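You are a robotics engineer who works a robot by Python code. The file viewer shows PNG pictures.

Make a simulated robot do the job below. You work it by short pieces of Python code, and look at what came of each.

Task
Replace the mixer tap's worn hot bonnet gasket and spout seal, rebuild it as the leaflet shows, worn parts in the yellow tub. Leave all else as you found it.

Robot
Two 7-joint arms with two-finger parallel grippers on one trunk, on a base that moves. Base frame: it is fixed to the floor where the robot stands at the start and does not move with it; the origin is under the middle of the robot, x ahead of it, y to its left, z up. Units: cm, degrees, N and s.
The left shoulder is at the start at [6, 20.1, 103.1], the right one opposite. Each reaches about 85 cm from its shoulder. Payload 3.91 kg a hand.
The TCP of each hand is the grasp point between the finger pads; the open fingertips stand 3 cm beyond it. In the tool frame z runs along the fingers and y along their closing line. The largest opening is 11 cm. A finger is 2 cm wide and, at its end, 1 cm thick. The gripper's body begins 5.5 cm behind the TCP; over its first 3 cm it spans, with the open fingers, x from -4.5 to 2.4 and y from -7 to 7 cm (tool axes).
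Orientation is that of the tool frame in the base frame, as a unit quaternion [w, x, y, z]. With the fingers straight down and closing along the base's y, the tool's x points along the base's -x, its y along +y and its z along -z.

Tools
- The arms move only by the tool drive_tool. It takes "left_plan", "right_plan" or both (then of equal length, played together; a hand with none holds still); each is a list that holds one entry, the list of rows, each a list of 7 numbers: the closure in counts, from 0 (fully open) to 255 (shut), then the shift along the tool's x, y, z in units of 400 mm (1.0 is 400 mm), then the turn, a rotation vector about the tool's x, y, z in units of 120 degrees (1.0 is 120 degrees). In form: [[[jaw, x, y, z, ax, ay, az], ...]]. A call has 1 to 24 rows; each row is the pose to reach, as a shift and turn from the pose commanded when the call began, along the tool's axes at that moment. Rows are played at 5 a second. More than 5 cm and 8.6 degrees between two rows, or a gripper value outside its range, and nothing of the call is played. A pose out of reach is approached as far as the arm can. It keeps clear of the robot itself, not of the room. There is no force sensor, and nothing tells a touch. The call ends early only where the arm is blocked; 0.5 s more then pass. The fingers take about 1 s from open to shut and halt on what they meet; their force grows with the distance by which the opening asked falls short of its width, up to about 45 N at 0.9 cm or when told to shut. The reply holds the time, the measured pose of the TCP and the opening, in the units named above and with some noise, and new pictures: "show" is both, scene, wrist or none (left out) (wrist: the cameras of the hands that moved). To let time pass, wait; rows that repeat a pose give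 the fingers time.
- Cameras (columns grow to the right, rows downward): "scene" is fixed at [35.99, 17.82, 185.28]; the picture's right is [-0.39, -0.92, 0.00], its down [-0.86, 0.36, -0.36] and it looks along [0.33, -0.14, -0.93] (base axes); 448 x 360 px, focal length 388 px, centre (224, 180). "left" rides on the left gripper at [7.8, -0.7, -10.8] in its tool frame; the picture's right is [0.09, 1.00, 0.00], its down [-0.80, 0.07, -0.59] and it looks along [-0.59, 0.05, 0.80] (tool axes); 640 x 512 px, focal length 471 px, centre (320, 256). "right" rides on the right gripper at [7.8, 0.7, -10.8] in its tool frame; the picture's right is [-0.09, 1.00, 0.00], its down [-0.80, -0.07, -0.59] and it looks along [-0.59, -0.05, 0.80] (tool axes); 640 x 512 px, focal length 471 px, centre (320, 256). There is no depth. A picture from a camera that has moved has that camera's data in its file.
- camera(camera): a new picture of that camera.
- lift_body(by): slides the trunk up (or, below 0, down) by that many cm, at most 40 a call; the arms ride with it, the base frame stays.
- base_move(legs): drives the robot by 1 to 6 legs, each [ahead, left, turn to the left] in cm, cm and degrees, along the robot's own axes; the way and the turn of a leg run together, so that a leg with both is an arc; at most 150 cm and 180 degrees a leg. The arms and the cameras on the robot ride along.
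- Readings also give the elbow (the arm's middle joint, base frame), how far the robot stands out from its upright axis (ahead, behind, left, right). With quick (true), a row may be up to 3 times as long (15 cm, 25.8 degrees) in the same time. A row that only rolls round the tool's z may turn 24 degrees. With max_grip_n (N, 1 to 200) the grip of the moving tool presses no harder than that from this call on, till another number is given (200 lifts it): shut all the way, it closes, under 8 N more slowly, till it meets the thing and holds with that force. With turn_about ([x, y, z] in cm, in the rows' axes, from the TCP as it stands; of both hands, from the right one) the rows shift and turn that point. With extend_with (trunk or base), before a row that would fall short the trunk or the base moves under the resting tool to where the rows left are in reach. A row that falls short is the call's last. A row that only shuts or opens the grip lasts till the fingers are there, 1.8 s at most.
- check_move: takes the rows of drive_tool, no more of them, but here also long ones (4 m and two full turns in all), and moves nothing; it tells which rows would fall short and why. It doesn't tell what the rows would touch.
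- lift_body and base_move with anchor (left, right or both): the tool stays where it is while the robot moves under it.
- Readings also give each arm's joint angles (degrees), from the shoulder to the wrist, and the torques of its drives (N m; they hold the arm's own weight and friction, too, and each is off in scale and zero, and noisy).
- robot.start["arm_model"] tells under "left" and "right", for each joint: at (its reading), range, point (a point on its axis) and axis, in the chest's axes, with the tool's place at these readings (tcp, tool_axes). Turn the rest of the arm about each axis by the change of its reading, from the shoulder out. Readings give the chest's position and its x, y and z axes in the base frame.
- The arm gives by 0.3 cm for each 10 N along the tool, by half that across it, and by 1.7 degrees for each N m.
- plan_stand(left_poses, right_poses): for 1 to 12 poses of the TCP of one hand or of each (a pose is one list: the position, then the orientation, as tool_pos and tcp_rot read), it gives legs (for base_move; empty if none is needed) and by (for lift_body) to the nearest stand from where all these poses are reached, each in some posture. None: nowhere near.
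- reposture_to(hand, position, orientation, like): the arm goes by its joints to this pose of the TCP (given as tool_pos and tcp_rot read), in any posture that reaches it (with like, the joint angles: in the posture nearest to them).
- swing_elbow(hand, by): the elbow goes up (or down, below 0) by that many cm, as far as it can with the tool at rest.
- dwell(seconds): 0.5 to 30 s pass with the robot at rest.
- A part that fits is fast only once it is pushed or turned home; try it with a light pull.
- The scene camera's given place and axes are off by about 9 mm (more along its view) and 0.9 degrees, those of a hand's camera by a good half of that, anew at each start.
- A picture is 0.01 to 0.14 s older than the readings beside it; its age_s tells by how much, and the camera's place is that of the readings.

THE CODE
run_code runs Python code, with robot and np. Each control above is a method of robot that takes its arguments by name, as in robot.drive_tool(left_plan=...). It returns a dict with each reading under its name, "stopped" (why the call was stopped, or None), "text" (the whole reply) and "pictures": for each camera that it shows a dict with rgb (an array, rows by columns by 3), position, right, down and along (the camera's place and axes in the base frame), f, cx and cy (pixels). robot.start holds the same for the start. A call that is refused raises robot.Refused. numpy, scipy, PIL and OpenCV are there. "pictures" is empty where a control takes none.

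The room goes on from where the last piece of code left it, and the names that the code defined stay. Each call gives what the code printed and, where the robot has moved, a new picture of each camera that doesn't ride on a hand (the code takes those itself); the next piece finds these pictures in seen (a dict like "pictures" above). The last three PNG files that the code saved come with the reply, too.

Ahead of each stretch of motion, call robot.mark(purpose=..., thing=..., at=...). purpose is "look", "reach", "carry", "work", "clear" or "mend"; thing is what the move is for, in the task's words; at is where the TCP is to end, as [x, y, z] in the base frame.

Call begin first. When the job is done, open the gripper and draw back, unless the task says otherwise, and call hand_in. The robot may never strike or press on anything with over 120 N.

Request:
begin()

```text
The code runs in /workdir/runs/start0.
t: 0.0
left_tool_pos: [42.84, 32.76, 101.14]
left_tcp_rot: [-0.001, 0.0, 1.0, 0.001]
left_finger_gap: 10.99
left_joint angles: [5.4, 13.4, -3.5, 97.4, -20.6, 67.4, -1.1]
left_joint torques: [-4.03, -8.0, 3.35, -6.16, 0.0, 0.12, -0.01]
left_elbow: [13.86, 32.15, 133.82]
right_tool_pos: [30.01, -35.23, 100.62]
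right_tcp_rot: [-0.001, 0.0, 1.0, 0.001]
right_finger_gap: 11.03
right_joint angles: [13.6, -6.6, -4.3, 118.0, -21.9, 63.9, -9.0]
right_joint torques: [-1.37, -5.11, 2.06, -5.17, -0.02, 0.03, 0.03]
right_elbow: [2.16, -31.07, 135.08]
trunk travel left (down, up): [-47.5, 11.5]
robot x, y, heading: [0.49, -0.63, 0.2]
stands out: [47.2, 28.7, 39.7, 42.2]
chest position: [0.17, -0.05, 103.04]
chest axes: [[1.0, 0.0, -0.0011], [0.0, 1.0, 0.0], [0.0011, 0.0, 1.0]]
at 0 s; pictures: scene
```

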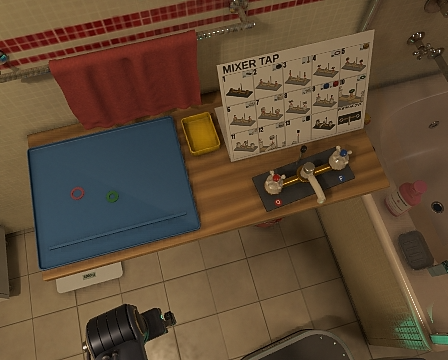

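```python
from PIL import Image
import pprint
print(robot.start.keys())
for k,v in robot.start.items():
    if k not in('pictures','text'): print(k, v)
def save(p,name,scale=1,box=None):
    im=Image.fromarray(p['rgb'])
    if box: im=im.crop(box)
    if scale!=1: im=im.resize((int(im.width*scale),int(im.height*scale)),Image.LANCZOS)
    im.save(name)
P={}
for c in['scene','left','right']:
    r=robot.camera(camera=c); P[c]=r['pictures'][c]
    print({k:v for k,v in P[c].items() if k!='rgb'})
save(P['scene'],'s.png',3);save(P['left'],'l.png');save(P['right'],'r.png')
```

```text
dict_keys(['stopped', 'text', 't', 'left_tool_pos', 'left_tcp_rot', 'left_finger_gap', 'left_joint angles', 'left_joint torques', 'left_elbow', 'right_tool_pos', 'right_tcp_rot', 'right_finger_gap', 'right_joint angles', 'right_joint torques', 'right_elbow', 'trunk travel left (down, up)', 'robot x, y, heading', 'stands out', 'chest position', 'chest axes', 'pictures', 'arm_model'])
stopped None
t 0.0
left_tool_pos [42.84, 32.76, 101.14]
left_tcp_rot [-0.001, 0.0, 1.0, 0.001]
left_finger_gap 10.99
left_joint angles [5.4, 13.4, -3.5, 97.4, -20.6, 67.4, -1.1]
left_joint torques [-4.03, -8.0, 3.35, -6.16, 0.0, 0.12, -0.01]
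left_elbow [13.86, 32.15, 133.82]
right_tool_pos [30.01, -35.23, 100.62]
right_tcp_rot [-0.001, 0.0, 1.0, 0.001]
right_finger_gap 11.03
right_joint angles [13.6, -6.6, -4.3, 118.0, -21.9, 63.9, -9.0]
right_joint torques [-1.37, -5.11, 2.06, -5.17, -0.02, 0.03, 0.03]
right_elbow [2.16, -31.07, 135.08]
trunk travel left (down, up) [-47.5, 11.5]
robot x, y, heading [0.49, -0.63, 0.2]
stands out [47.2, 28.7, 39.7, 42.2]
chest position [0.17, -0.05, 103.04]
chest axes [[1.0, 0.0, -0.0011], [0.0, 1.0, 0.0], [0.0011, 0.0, 1.0]]
arm_model {'left': {'at': [5.38, 13.43, -3.53, 97.36, -20.63, 67.42, -1.1], 'range': [[-129.0, 129.0], [-84.0, 118.0], [-147.0, 147.0], [2.0, 152.0], [-164.0, 164.0], [-115.0, 115.0], [-172.0, 172.0]], 'point': [[5.9, 14.62, -15.09], [5.88, 20.14, 0.03], [8.22, 23.73, 9.22], [13.66, 32.11, 30.67], [22.89, 32.29, 26.85], [42.48, 32.66, 18.72], [42.49, 32.66, 11.72]], 'axis': [[-0.0011, 0.3429, 0.9394], [-0.0935, 0.9352, -0.3415], [-0.2302, -0.354, -0.9065], [-0.1529, 0.9331, -0.3256], [-0.9236, -0.0178, 0.3829], [-0.0193, 0.9998, -0.0001], [-0.0012, 0.0001, 1.0]], 'slides': [False, False, False, False, False, False, False], 'tcp': [42.51, 32.66, -1.78], 'tool_axes': [[-1.0, -0.0001, -0.0012], [-0.0001, 1.0, -0.0001], [0.0012, -0.0001, -1.0]]}, 'right': {'at': [13.63, -6.62, -4.27, 118.04, -21.87, 63.89, -8.98], 'range': [[-129.0, 129.0], [-84.0, 118.0], [-147.0, 147.0], [2.0, 152.0], [-164.0, 164.0], [-115.0, 115.0], [-172.0, 172.0]], 'point': [[5.9, -14.62, -15.09], [5.88, -20.14, 0.03], [4.74, -23.33, 9.58], [2.06, -30.79, 31.88], [10.92, -32.19, 27.49], [29.75, -35.16, 18.18], [29.75, -35.16, 11.18]], 'axis': [[0.0011, 0.3429, -0.9394], [0.2352, 0.9129, 0.3335], [-0.1132, -0.3151, 0.9423], [0.3064, 0.8911, 0.3348], [0.8874, -0.1401, -0.4392], [0.156, 0.9878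, 0.0001], [0.0011, 0.0, -1.0]], 'slides': [False, False, False, False, False, False, False], 'tcp': [29.77, -35.16, -2.32], 'tool_axes': [[-1.0, 0.0, -0.0011], [0.0, 1.0, 0.0], [0.0011, 0.0, -1.0]]}}
{'position': array([ 35.99,  17.82, 185.28]), 'right': array([-0.3873, -0.922 ,  0.    ]), 'down': array([-0.8607,  0.3616, -0.3586]), 'along': array([ 0.3306, -0.1389, -0.9335]), 'f': 388.0, 'cx': 224.0, 'cy': 180.0, 'age_s': 0.025}
{'position': array([ 34.88,  31.95, 112.12]), 'right': array([-0.0885,  0.9961,  0.0014]), 'down': array([0.8015, 0.0703, 0.5939]), 'along': array([ 0.5914,  0.0537, -0.8045]), 'f': 470.6, 'cx': 320.0, 'cy': 256.0, 'age_s': 0.042}
{'position': array([ 22.27, -34.42, 111.52]), 'right': array([ 8.92e-02,  9.96e-01, -1.00e-04]), 'down': array([ 0.8012, -0.0716,  0.5942]), 'along': array([ 0.5917, -0.053 , -0.8044]), 'f': 470.6, 'cx': 320.0, 'cy': 256.0, 'age_s': 0.021}
at 0 s; pictures: s.png, l.png, r.png
```

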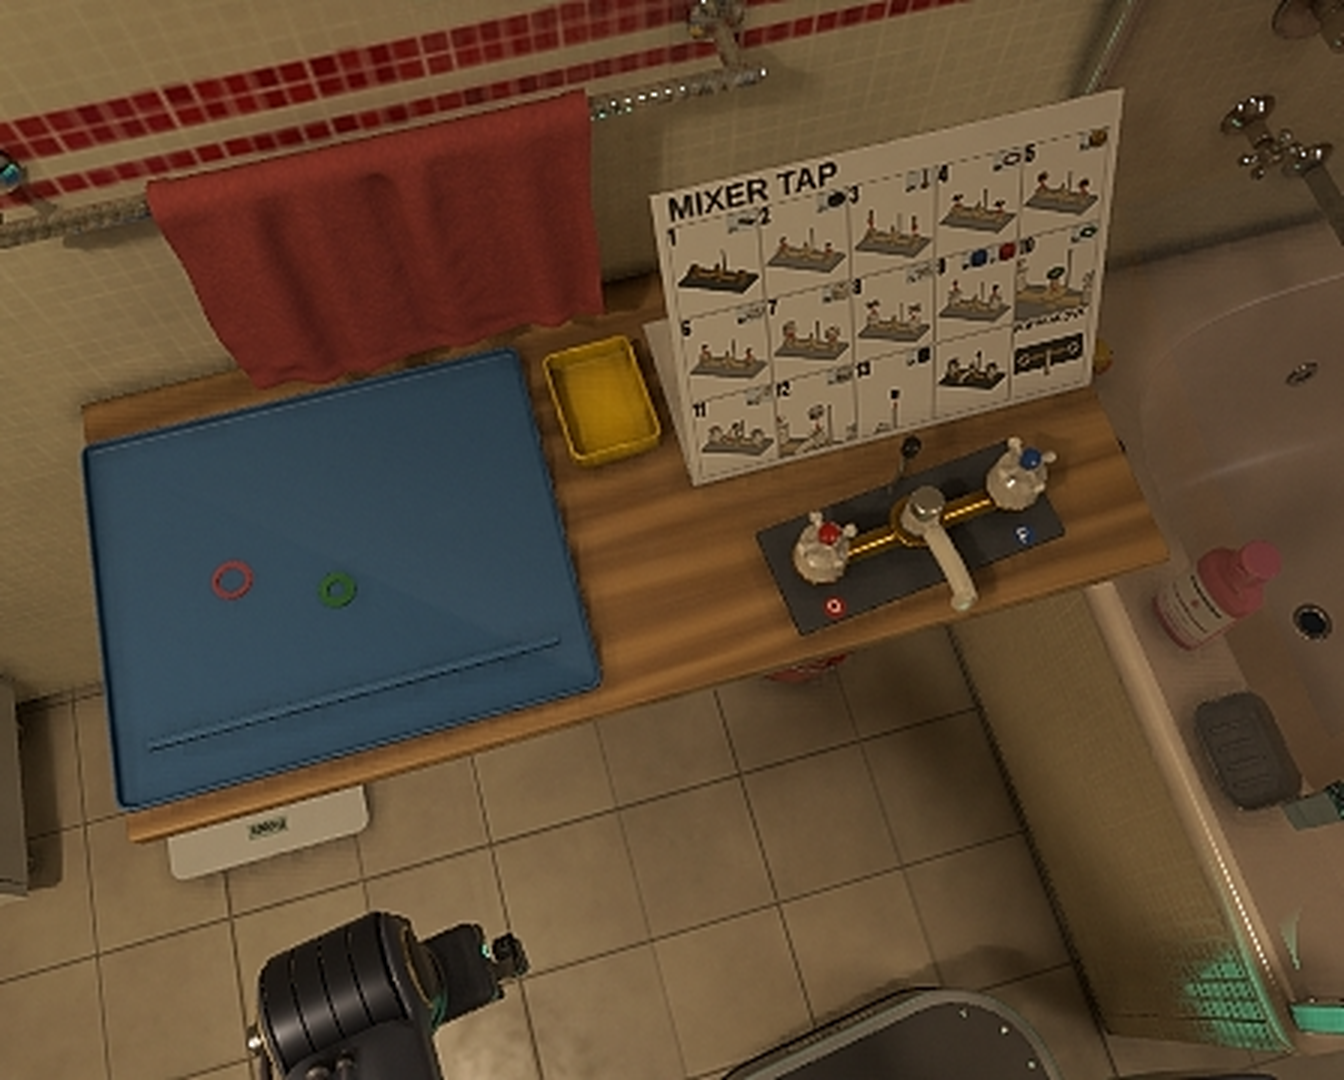

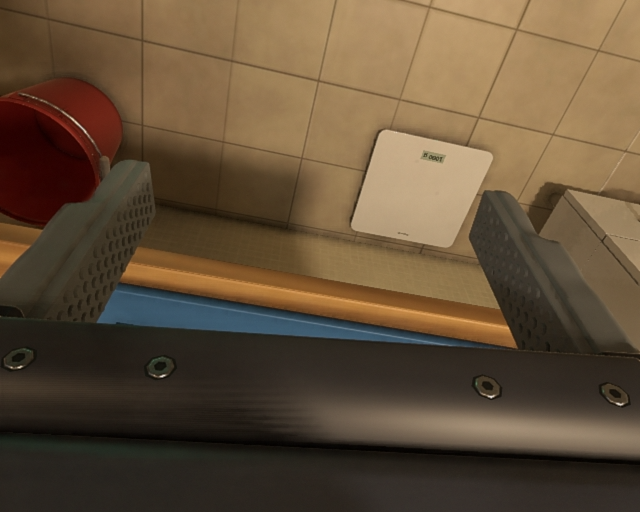

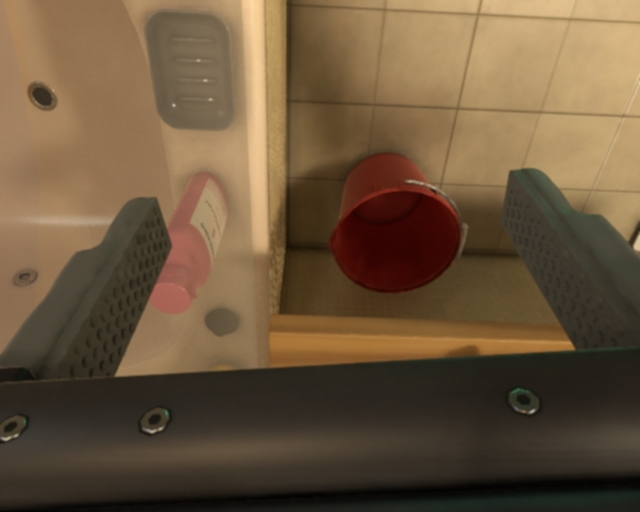

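```python
import cv2
def ray(p,u,v):
    d=np.array(p['along'])+(u-p['cx'])/p['f']*np.array(p['right'])+(v-p['cy'])/p['f']*np.array(p['down'])
    return np.array(p['position'],float),d/np.linalg.norm(d)
def hit(p,u,v,z):
    o,d=ray(p,u,v); return o+d*(z-o[2])/d[2]
def tri(obs):
    A=np.zeros((3,3));b=np.zeros(3)
    for p,u,v in obs:
        o,d=ray(p,u,v);M=np.eye(3)-np.outer(d,d);A+=M;b+=M@o
    x=np.linalg.solve(A,b)
    return x,[float(np.linalg.norm(np.cross(x-ray(p,u,v)[0],ray(p,u,v)[1]))) for p,u,v in obs]
def proj(p,X):
    d=np.array(X,float)-p['position']; z=d@p['along']
    return np.array([p['cx']+p['f']*(d@p['right'])/z,p['cy']+p['f']*(d@p['down'])/z])
print(tri([(P['scene'],389.3,185.7),(P['right'],271,333)]))
print(tri([(P['scene'],389.3,185.7),(P['right'],271,316)]))
def avg(c,n=8):
    ps=[robot.camera(camera=c)['pictures'][c] for i in range(n)]
    p=dict(ps[-1]); p['rgb']=np.mean([q['rgb'].astype(float) for q in ps],0).round().astype(np.uint8)
    for k in['position','right','down','along']: p[k]=np.mean([q[k] for q in ps],0)
    return p
S0=avg('scene',12)
save(S0,'s.png',7,(210,20,385,170))
save(S0,'s2.png',8,(240,135,375,220))
```

```text
(array([ 53.23267081, -41.41163391,  80.48379566]), [0.43138560478535876, 0.4313856047853728])
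(array([ 53.3644088 , -41.99772567,  78.47866982]), [0.06334560887522407, 0.06334560887520665])
at 0 s; pictures: s.png, s2.png
```

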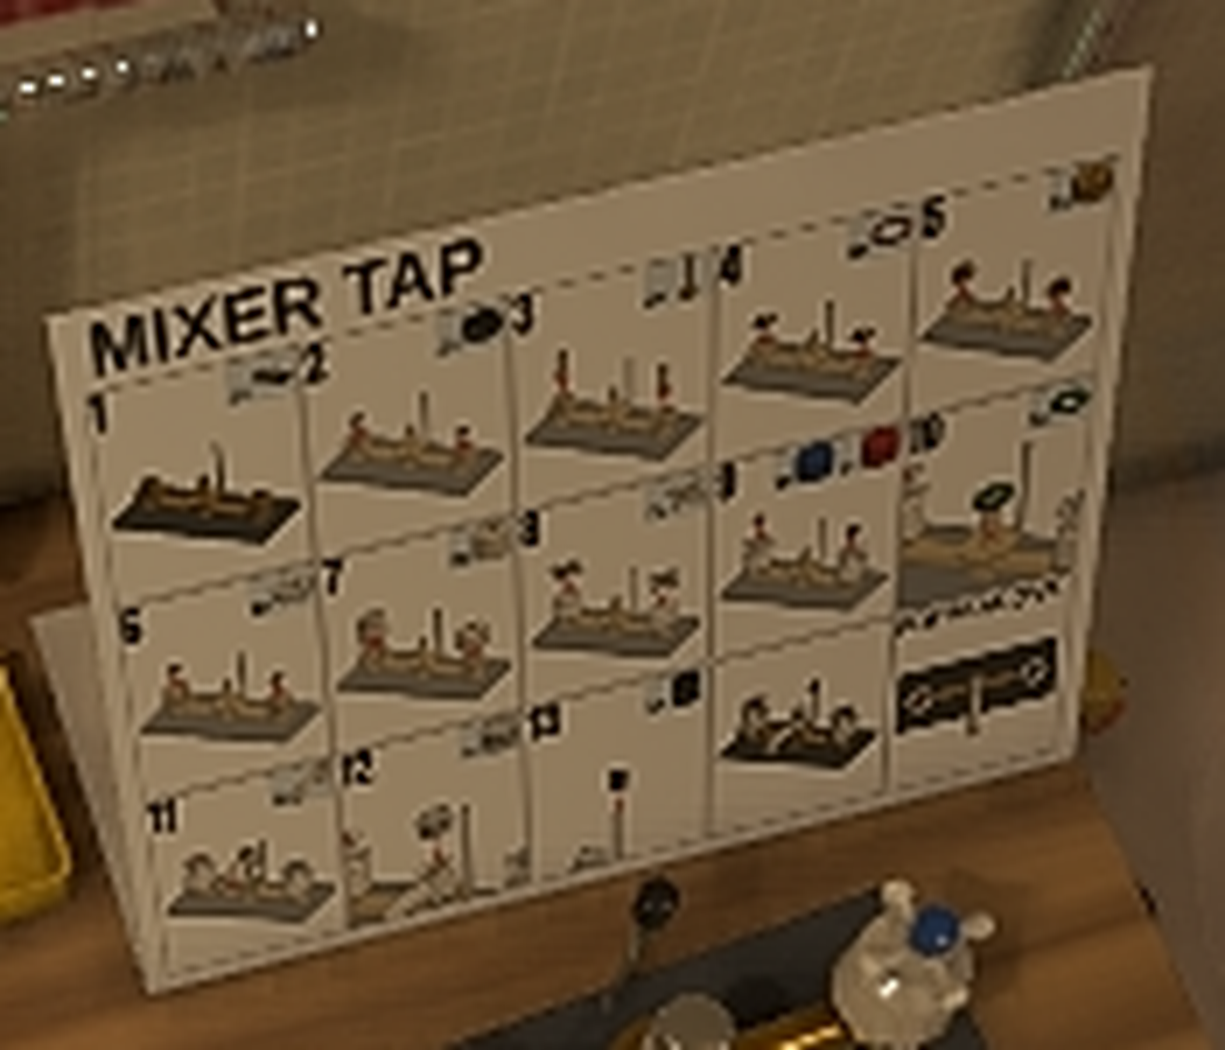

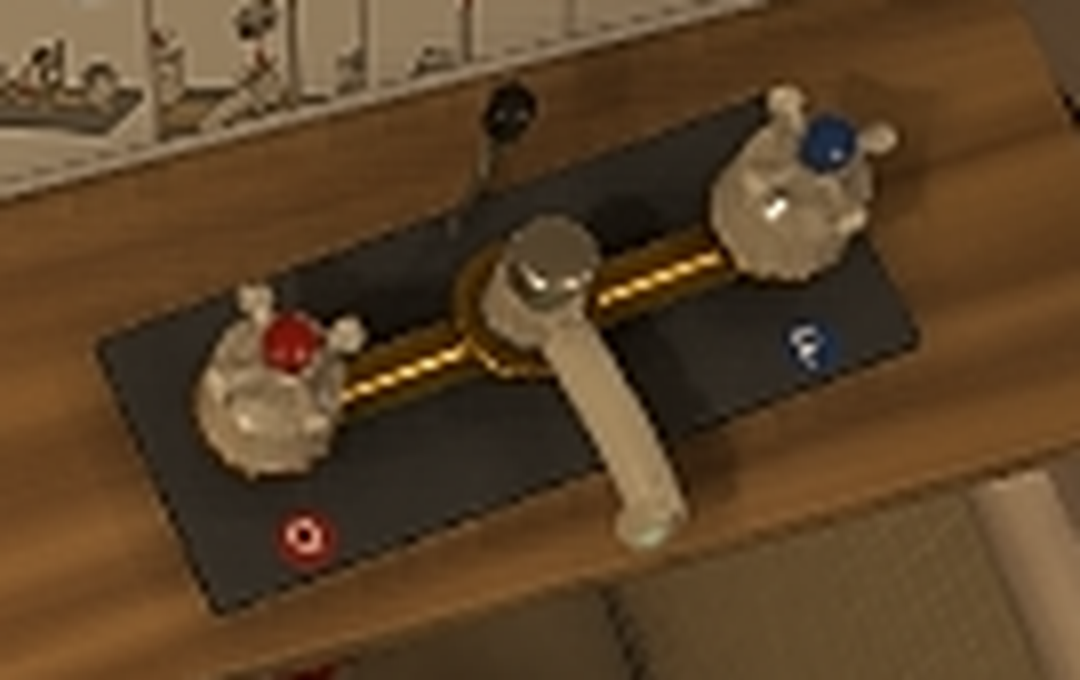

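```python
np.set_printoptions(precision=2,suppress=True)
for n,(u,v,z) in dict(benchFR=(1168,557,80),benchFL=(130,842,80),benchBL=(82,403,80),plateFL=(803,634,80.5),plateFR=(1064,532,80.5),plateBL=(756,535,80.5),
  leafBL=(694,486,80),leafBR=(1091,386,80),red=(232,580,80.5),green=(337,590,80.5),tub=(605,405,82),trayFL=(120,808,81),trayFR=(601,685,81),trayBR=(518,350,81),trayBL=(83,450,81),ridgeL=(150,747,81),ridgeR=(560,640,81),
  hotbtn=(828,533,92),hotbase=(820,557,84),coldbtn=(1030,459,92),coldbase=(1014,487,84),cap=(926,501,90),spbase=(917,520,83),knob=(911,447,95),tip=(962,600,90)).items():
    print(n,hit(S0,u/3,v/3,z))
print(robot.start['text'])
```

```text
benchFR [ 53.15 -41.23  80.  ]
benchFL [65.49 57.23 80.  ]
benchBL [110.19  51.59  80.  ]
plateFL [59.67 -5.42 80.5 ]
plateFR [ 59.18 -33.04  80.5 ]
plateBL [70.43 -5.45 80.5 ]
leafBL [77.7  -2.06 80.  ]
leafBR [ 72.24 -43.8   80.  ]
red [85.56 42.42 80.5 ]
green [80.72 33.5  80.5 ]
tub [88.41  3.02 82.  ]
trayFL [68.43 56.98 81.  ]
trayFR [62.32 13.81 81.  ]
trayBR [98.24  8.77 81.  ]
trayBL [104.28  52.32  81.  ]
ridgeL [72.72 53.26 81.  ]
ridgeR [67.77 15.75 81.  ]
hotbtn [64.42 -8.69 92.  ]
hotbase [64.99 -9.24 84.  ]
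coldbtn [ 63.85 -28.14  92.  ]
coldbase [ 64.26 -29.25  84.  ]
cap [ 64.42 -18.6   90.  ]
spbase [ 65.09 -19.59  83.  ]
knob [ 67.9  -17.81  95.  ]
tip [ 54.98 -17.21  90.  ]
t: 0.0
left_tool_pos: [42.84, 32.76, 101.14]
left_tcp_rot: [-0.001, 0.0, 1.0, 0.001]
left_finger_gap: 10.99
left_joint angles: [5.4, 13.4, -3.5, 97.4, -20.6, 67.4, -1.1]
left_joint torques: [-4.03, -8.0, 3.35, -6.16, 0.0, 0.12, -0.01]
left_elbow: [13.86, 32.15, 133.82]
right_tool_pos: [30.01, -35.23, 100.62]
right_tcp_rot: [-0.001, 0.0, 1.0, 0.001]
right_finger_gap: 11.03
right_joint angles: [13.6, -6.6, -4.3, 118.0, -21.9, 63.9, -9.0]
right_joint torques: [-1.37, -5.11, 2.06, -5.17, -0.02, 0.03, 0.03]
right_elbow: [2.16, -31.07, 135.08]
trunk travel left (down, up): [-47.5, 11.5]
robot x, y, heading: [0.49, -0.63, 0.2]
stands out: [47.2, 28.7, 39.7, 42.2]
chest position: [0.17, -0.05, 103.04]
chest axes: [[1.0, 0.0, -0.0011], [0.0, 1.0, 0.0], [0.0011, 0.0, 1.0]]
at 0 s; pictures: none, as the robot has not moved
```

```python
for z in (100,103,105,107,110):
    a=hit(S0,650/3,196/3,z);b=hit(S0,1124/3,89/3,z);print(z,a,b,np.linalg.norm(a-b))
print('bucket bottom near',hit(P['right'],385,153,0),'rim',[hit(P['right'],395,190,z) for z in(20,25,30)],[hit(P['right'],395,292,z) for z in(20,25,30)])
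print('tub foot',hit(P['right'],288,10,0),hit(P['right'],288,246,0), hit(S0,1105/3,1033/3,0), hit(S0,950/3,630/3,0))
print('scale',hit(P['left'],380,129,2),hit(P['left'],493,152,2))
for z in (15,25,35): print('base',z,hit(S0,950/3,990/3,z),hit(S0,730/3,1075/3,z),hit(S0,1060/3,1075/3,z))
print('cabinet',hit(P['left'],565,190,0),hit(S0,25/3,890/3,0))
q=[0,0,1,0]
print(robot.plan_stand(left_poses=[[64.5,-9,84]+q,[64.5,-19,84]+q,[85.5,42.4,83]+q,[80.7,33.5,83]+q,[88,3,90]+q,[64.5,-19,105]+q]))
```

```text
100 [ 97.03  -5.71 100.  ] [ 91.12 -50.55 100.  ] 45.22829671379834
103 [ 94.88  -4.88 103.  ] [ 89.18 -48.15 103.  ] 43.63724500013281
105 [ 93.45  -4.33 105.  ] [ 87.89 -46.54 105.  ] 42.576543857689146
107 [ 92.02  -3.78 107.  ] [ 86.6  -44.94 107.  ] 41.51584271524546
110 [ 89.87  -2.95 110.  ] [ 84.66 -42.54 110.  ] 39.92479100157995
bucket bottom near [ 73.43 -22.46   0.  ] rim [array([ 73.15, -22.48,  20.  ]), array([ 70.37, -23.14,  25.  ]), array([ 67.59, -23.79,  30.  ])] [array([102.73, -22.33,  20.  ]), array([ 98.33, -22.99,  25.  ]), array([ 93.93, -23.65,  30.  ])]
tub foot [ 38.95 -42.75   0.  ] [ 99.88 -50.69   0.  ] [  5.6 -38.3   0. ] [ 69.06 -46.01   0.  ]
scale [76.41 50.41  2.  ] [79.83 79.56  2.  ]
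base 15 [ 20.96 -17.01  15.  ] [22.92 14.93 15.  ] [  5.9 -25.6  15. ]
base 25 [ 21.84 -14.97  25.  ] [23.69 15.1  25.  ] [  7.67 -23.05  25.  ]
base 35 [ 22.72 -12.92  35.  ] [24.46 15.27 35.  ] [  9.43 -20.5   35.  ]
cabinet [ 89.6  103.04   0.  ] [ 87.07 103.64   0.  ]
{'stopped': None, 'text': 'legs: [[30.0, 0.0, 0.0], [0.0, 0.0, -15.0]]\nby: 0.0', 'legs': [[30.0, 0.0, 0.0], [0.0, 0.0, -15.0]], 'by': 0.0, 'pictures': {}}
at 0 s; pictures: scene
```

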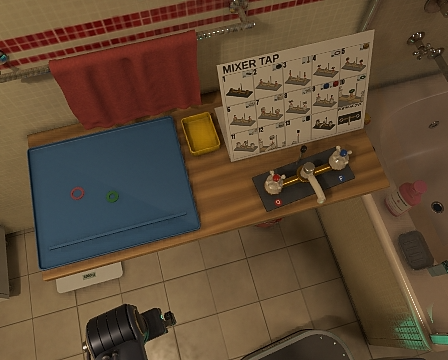

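```python
from scipy.spatial.transform import Rotation as Rot, Slerp
from scipy.optimize import least_squares
def q2R(q): return Rot.from_quat([q[1],q[2],q[3],q[0]]).as_matrix()
def R2q(R):
    x,y,z,w=Rot.from_matrix(R).as_quat(); return [float(w),float(x),float(y),float(z)]
R0=np.diag([-1.,1,-1])
def Rz(a): return Rot.from_euler('z',a,degrees=True).as_matrix()
def Ry(a): return Rot.from_euler('y',a,degrees=True).as_matrix()
def Rx(a): return Rot.from_euler('x',a,degrees=True).as_matrix()
def ori(yaw=0,pitch=0,roll=0): # pitch>0: fingers lean away from the camera side
    return Rz(yaw)@Ry(-pitch)@Rx(roll)@R0
AM=robot.start['arm_model']
def fk(h,q):
    m=AM[h];R=np.eye(3);t=np.zeros(3);pts=[]
    for i in range(7):
        p=np.array(m['point'][i]);pts.append(R@p+t)
        Ri=Rot.from_rotvec(np.radians(q[i]-m['at'][i])*np.array(m['axis'][i])).as_matrix()
        t=t+R@(p-Ri@p);R=R@Ri
    return R@np.array(m['tcp'])+t,R@np.array(m['tool_axes']).T,pts
def ik(h,pos,R,chest,head=0,q0=None):
    m=AM[h];rg=np.array(m['range']);q0=np.array(m['at'] if q0 is None else q0,float)
    p=Rz(-head)@(np.array(pos)-chest);R=Rz(-head)@R
    def f(q):
        a,b,_=fk(h,q);return np.r_[a-p,20*Rot.from_matrix(b@R.T).as_rotvec(),0.002*(q-q0)]
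    s=least_squares(f,np.clip(q0,rg[:,0]+1,rg[:,1]-1),bounds=(rg[:,0],rg[:,1]))
    return s.x,np.linalg.norm(s.fun[:6]),Rz(head)@fk(h,s.x)[2][3]+chest
for chest,head in(([28,0,103],0),([30,-3,103],-7)):
    print(chest,head)
    for pos in([64.5,-9,84],[64.5,-19,84],[85.5,42.4,83],[88,3,90],[64.5,-19,105],[70,20,83]):
        q,e,el=ik('left',pos,ori(),np.array(chest,float),head);print(pos,q.round(),round(e,2),el)
    q,e,el=ik('left',[67,-30,108.4],ori(-7,27),np.array(chest,float),head);print(q.round(),round(e,2),el)
```

```text
[28, 0, 103] 0
[64.5, -9, 84] [-47.  55.  -6.  99. -15.  41.  55.] 0.0 [ 52.89   7.79 128.1 ]
[64.5, -19, 84] [-52.  66.  -3.  80. -13.  50.  61.] 0.0 [ 52.7    1.93 124.41]
[85.5, 42.4, 83] [ 21.  53.  -2.  60. -19.  60. -13.] 0.0 [ 59.1  36.1 118.9]
[88, 3, 90] [-20.  62.  -2.  57. -18.  69.  27.] 0.0 [ 61.89  16.09 121.51]
[64.5, -19, 105] [-54.  50.   3.  66. -14.  81.  60.] 0.0 [ 49.31   7.81 130.46]
[70, 20, 83] [ -8.  37.  -9. 113. -27.  34.  23.] 0.0 [ 53.96  26.79 129.4 ]
[-68.  62.  -4.  48. -28.  75.  63.] 0.0 [ 45.17  -0.32 127.45]
[30, -3, 103] -7
[64.5, -9, 84] [-45.  48. -11. 112. -14.  34.  56.] 0.0 [ 54.85   5.43 130.43]
[64.5, -19, 84] [-50.  58.  -7.  95. -12.  43.  62.] 0.0 [ 54.73  -0.29 127.48]
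[85.5, 42.4, 83] [ 32.  46.  -4.  68. -17.  56. -19.] 0.0 [ 61.03  33.81 120.86]
[88, 3, 90] [-13.  50.  -4.  74. -19.  61.  27.] 0.0 [ 63.56  15.36 125.46]
[64.5, -19, 105] [-49.  39.   4.  81. -15.  76.  65.] 0.0 [ 51.58   8.37 133.09]
[70, 20, 83] [  1.  29. -13. 121. -28.  29.  18.] 0.0 [ 55.62  24.8  130.78]
[-65.  51.  -4.  66. -32.  71.  70.] 0.0 [ 47.61   0.27 131.31]
at 0 s; pictures: none, as the robot has not moved
```

```python
ST={}
def upd(r):
    ST.update({k:v for k,v in r.items() if k not in('pictures','text')}); return r
def pose(h): return np.array(ST[h+'_tool_pos'],float),q2R(ST[h+'_tcp_rot'])
robot.mark(purpose='reach',thing='mixer tap',at=[71.8,30.8,101.1])
r=upd(robot.base_move(legs=[[29,-2,0]]));print(r['text'])
L1=avg('left',4);R1=avg('right',4)
save(L1,'l.png');save(R1,'r.png')
```

```text
t: 2.1
left_tool_pos: [71.61, 30.53, 101.18]
left_tcp_rot: [0.0, 0.002, 1.0, 0.0]
left_finger_gap: 10.99
left_joint angles: [5.4, 13.1, -3.5, 97.6, -20.6, 67.5, -1.1]
left_joint torques: [-3.43, -6.96, 3.57, -6.4, 0.06, 0.06, 0.0]
left_elbow: [42.97, 30.02, 133.61]
right_tool_pos: [58.68, -37.32, 100.75]
right_tcp_rot: [0.0, 0.003, 1.0, 0.0]
right_finger_gap: 11.03
right_joint angles: [13.6, -6.9, -4.3, 118.2, -21.9, 64.0, -9.1]
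right_joint torques: [-1.53, -4.41, 2.11, -5.67, -0.03, -0.15, 0.06]
right_elbow: [31.09, -32.76, 134.97]
trunk travel left (down, up): [-47.5, 11.5]
robot x, y, heading: [29.04, -2.0, -0.3]
stands out: [47.0, 28.7, 39.7, 42.2]
chest position: [29.09, -2.15, 103.03]
chest axes: [[1.0, -0.0031, -0.0001], [0.0031, 1.0, 0.0], [0.0001, 0.0, 1.0]]
at 2 s; pictures: scene, l.png, r.png
```

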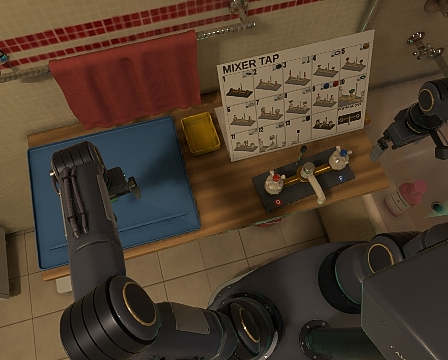

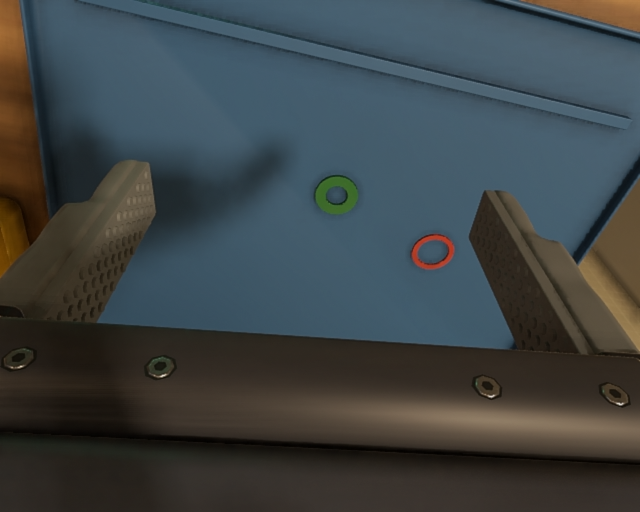

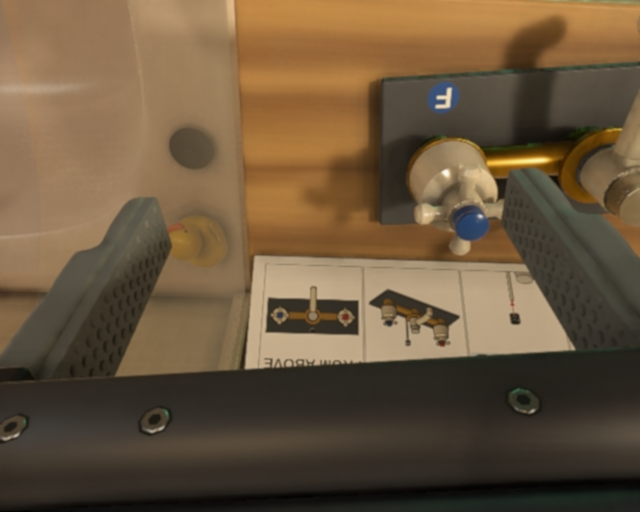

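```python
JAW={'left':0.,'right':0.}
def cnt(gap): return float(np.clip(255*(1-gap/11.),0,255))
def dense(p0,Rs,j0,wps,blend=3.0):
    # wps: dicts with p,R,gap (each optional), v (cm per row), w (deg per row)
    Pn=[np.array(p0,float)];Rn=[Rs];Jn=[j0];V=[];W=[]
    for w in wps:
        Pn.append(np.array(w.get('p',Pn[-1]),float));Rn.append(w.get('R',Rn[-1]));Jn.append(cnt(w['gap']) if 'gap' in w else Jn[-1]);V.append(w.get('v',4.4));W.append(w.get('w',7.8))
    n=len(wps);N=200
    s=np.linspace(0,n,n*N+1)
    pos=np.array([np.interp(s,np.arange(n+1),np.array(Pn)[:,k]) for k in range(3)]).T
    Ls=[np.linalg.norm(Pn[i+1]-Pn[i]) for i in range(n)]
    for i in range(1,n):
        b=min(wps[i-1].get('b',blend),Ls[i-1]*.5,Ls[i]*.5)
        if b<1e-3: continue
        a0=i-b/Ls[i-1];a1=i+b/Ls[i]
        A=Pn[i]+(Pn[i-1]-Pn[i])*b/Ls[i-1];C=Pn[i]+(Pn[i+1]-Pn[i])*b/Ls[i]
        m=(s>=a0)&(s<=a1);t=np.where(s[m]<=i,.5*(s[m]-a0)/(i-a0),.5+.5*(s[m]-i)/(a1-i))[:,None]
        pos[m]=(1-t)**2*A+2*t*(1-t)*Pn[i]+t**2*C
    rot=Slerp(np.arange(n+1),Rot.from_matrix(np.array(Rn)))(s)
    jaw=np.interp(s,np.arange(n+1),Jn)
    seg=np.minimum((s[:-1]+1e-9).astype(int),n-1)
    dp=np.linalg.norm(np.diff(pos,axis=0),axis=1);da=np.degrees((rot[:-1].inv()*rot[1:]).magnitude())
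    c=np.maximum.reduce([dp/np.array(V)[seg],da/np.array(W)[seg],np.abs(np.diff(jaw))/60,np.full(len(dp),1e-6)])
    return np.r_[0,np.cumsum(c)],pos,rot,jaw
def sample(D,n):
    c,pos,rot,jaw=D
    w=np.ones(n)
    if n>=3: w[0]=.6;w[-1]=.5
    t=np.cumsum(w)/w.sum()*c[-1]
    idx=np.clip(np.searchsorted(c,t-1e-9),0,len(c)-1);idx[-1]=len(c)-1
    return [(pos[i],rot[int(i)].as_matrix(),jaw[i]) for i in idx]
def torows(p0,Rs,sm):
    return [[float(round(j,1))]+[float(x) for x in Rs.T@(p-p0)/40]+[float(x) for x in np.degrees(Rot.from_matrix(Rs.T@R).as_rotvec())/120] for p,R,j in sm]
CMD={}
LOG=[]
def go(left=None,right=None,dry=False,hold=0,**kw):
    plans={h:w for h,w in(('left',left),('right',right)) if w}
    st={h:CMD.get(h) or pose(h) for h in plans}
    D={h:dense(*st[h],JAW[h],plans[h]) for h in plans}
    cm=max(d[0][-1] for d in D.values());n=max(1,int(np.ceil(cm-1e-3)))
    if n>=3: n=int(np.ceil(cm+.9))
    SM={h:sample(D[h],n) for h in plans}
    for h in SM: SM[h]+= [SM[h][-1]]*hold
    n+=hold
    if dry:
        print('rows',n)
        sel=sorted(set(np.linspace(0,n-1,min(n,24)).round().astype(int)))
        print(robot.check_move(**{h+'_plan':[torows(*st[h],[SM[h][i] for i in sel])] for h in plans})['text']);return SM
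    k=0;parts=int(np.ceil(n/24));m=int(np.ceil(n/parts))
    while k<n:
        r=upd(robot.drive_tool(**{h+'_plan':[torows(*st[h],SM[h][k:k+m])] for h in plans},**kw))
        k=min(n,k+m)
        for h in plans:
            st[h]=SM[h][k-1][:2];CMD[h]=st[h];JAW[h]=SM[h][k-1][2]
        LOG.append(dict(ST))
        if r['stopped']:
            print('STOPPED',r['stopped']);print(r['text'])
            for h in plans: CMD.pop(h,None)
            break
    for h in plans: rep(h)
    return r
def ypr(R):
    a=Rot.from_matrix(R@R0.T).as_euler('ZYX',degrees=True);return np.array([a[0],-a[1],a[2]])
def rep(h):
    p,R=pose(h);c=CMD.get(h)
    print(h,'t',ST['t'],'pos',p,'ypr',ypr(R),'gap',ST[h+'_finger_gap'],'err',None if c is None else p-c[0],'q',np.round(ST[h+'_joint angles']),'tq',ST[h+'_joint torques'])
wl=[dict(p=[66.5,-13.5,108.5],R=ori(-7,27))];wr=[dict(p=[64.5,-36.5,108.5],R=ori(-7,27))]
go(wl,wr,dry=True);
```

```text
rows 12
every row is in reach
at 2 s; pictures: scene
```

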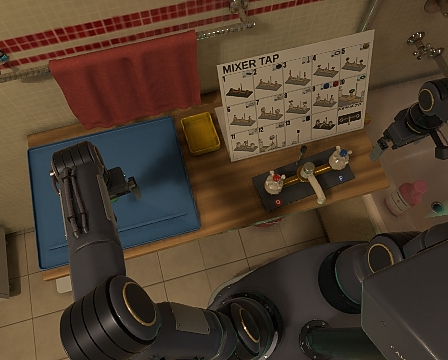

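```python
robot.mark(purpose='look',thing='leaflet',at=[66.5,-13.5,108.5])
go(wl,wr)
L2=avg('left',8);R2=avg('right',8)
def saveup(p,name,scale=2,box=(0,0,640,380)):
    im=Image.fromarray(p['rgb']).crop(box).rotate(180)
    im.resize((int(im.width*scale),int(im.height*scale)),Image.LANCZOS).save(name)
saveup(L2,'l.png',2.4);saveup(R2,'r.png',2.4)
```

```text
left t 5.5 pos [ 66.78 -13.44 108.52] ypr [-6.98 26.65  0.12] gap 10.99 err [0.28 0.06 0.02] q [-47.  31.  16.  93. -44.  65.  72.] tq [-2.93, -8.87, 3.17, -6.75, -0.56, -0.08, -0.01]
right t 5.5 pos [ 64.72 -36.42 108.42] ypr [-6.96 26.99  0.02] gap 11.03 err [ 0.22  0.08 -0.08] q [ 11. -17.   0. 118. -20.  50.  -0.] tq [-1.12, -3.73, 2.58, -6.07, -0.03, -0.52, -0.01]
at 6 s; pictures: scene, l.png, r.png
```

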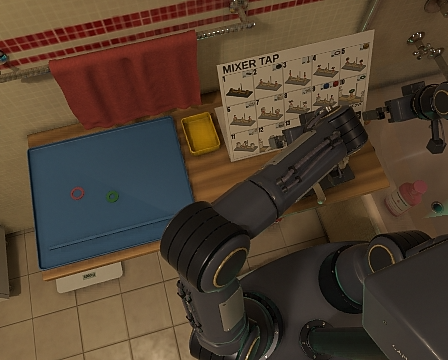

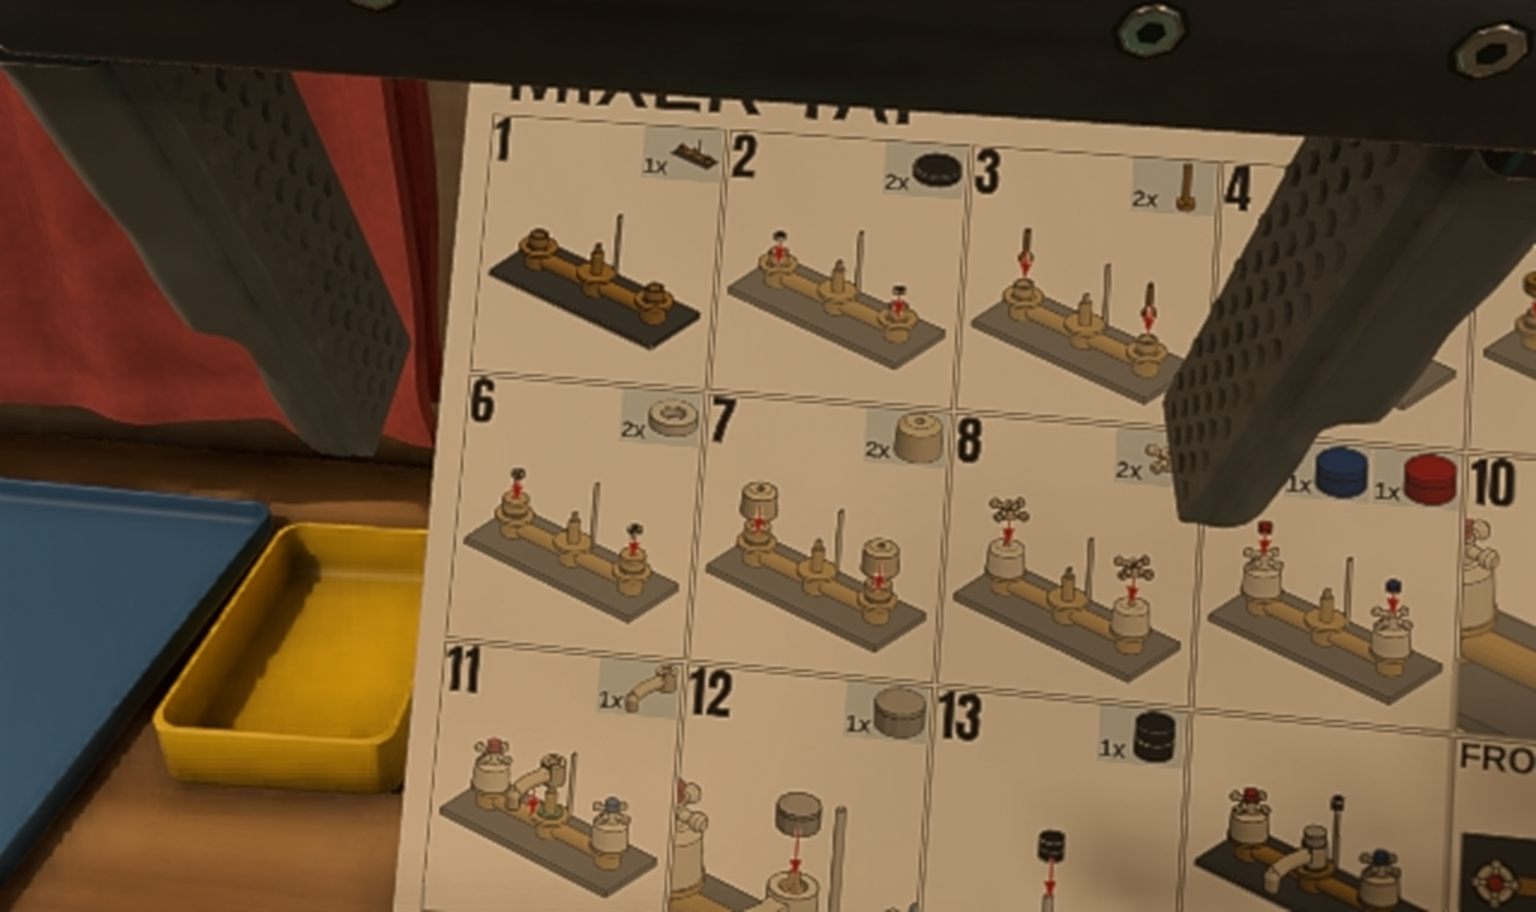

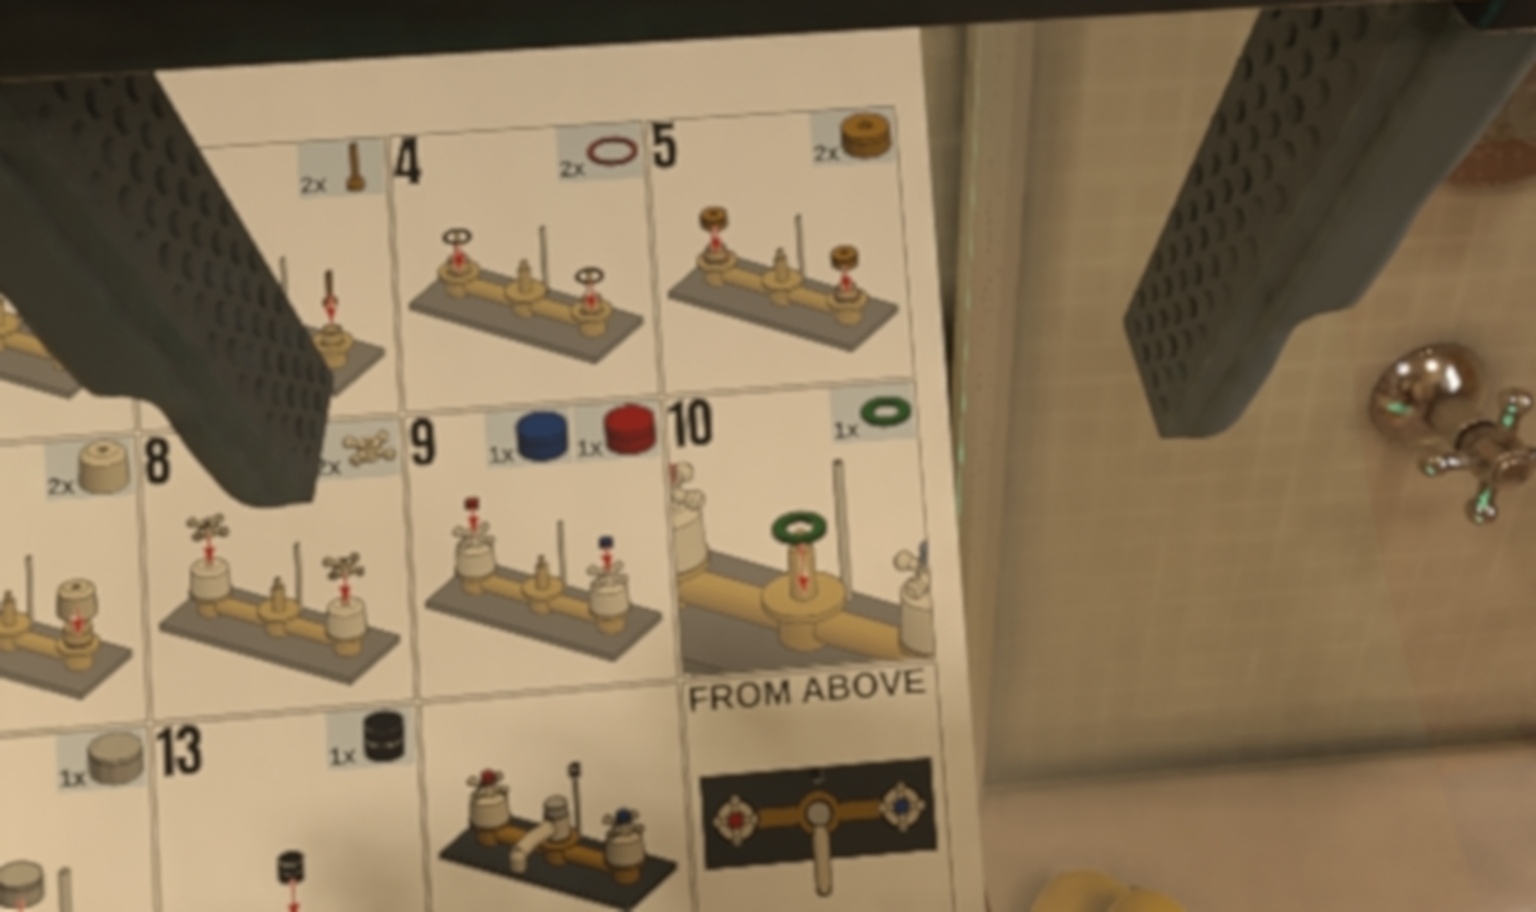

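```python
def upcrop(p,x0,y0,x1,y1,s=2.4): # coordinates in the upright 2.4x picture
    return (int(640-x1/s),int(380-y1/s),int(640-x0/s),int(380-y0/s))
saveup(L2,'a.png',6,upcrop(L2,440,370,1200,912))
saveup(L2,'b.png',6,upcrop(L2,460,110,1230,410))
saveup(R2,'c.png',6,upcrop(R2,390,100,960,912))
```

```text
at 6 s; pictures: a.png, b.png
```

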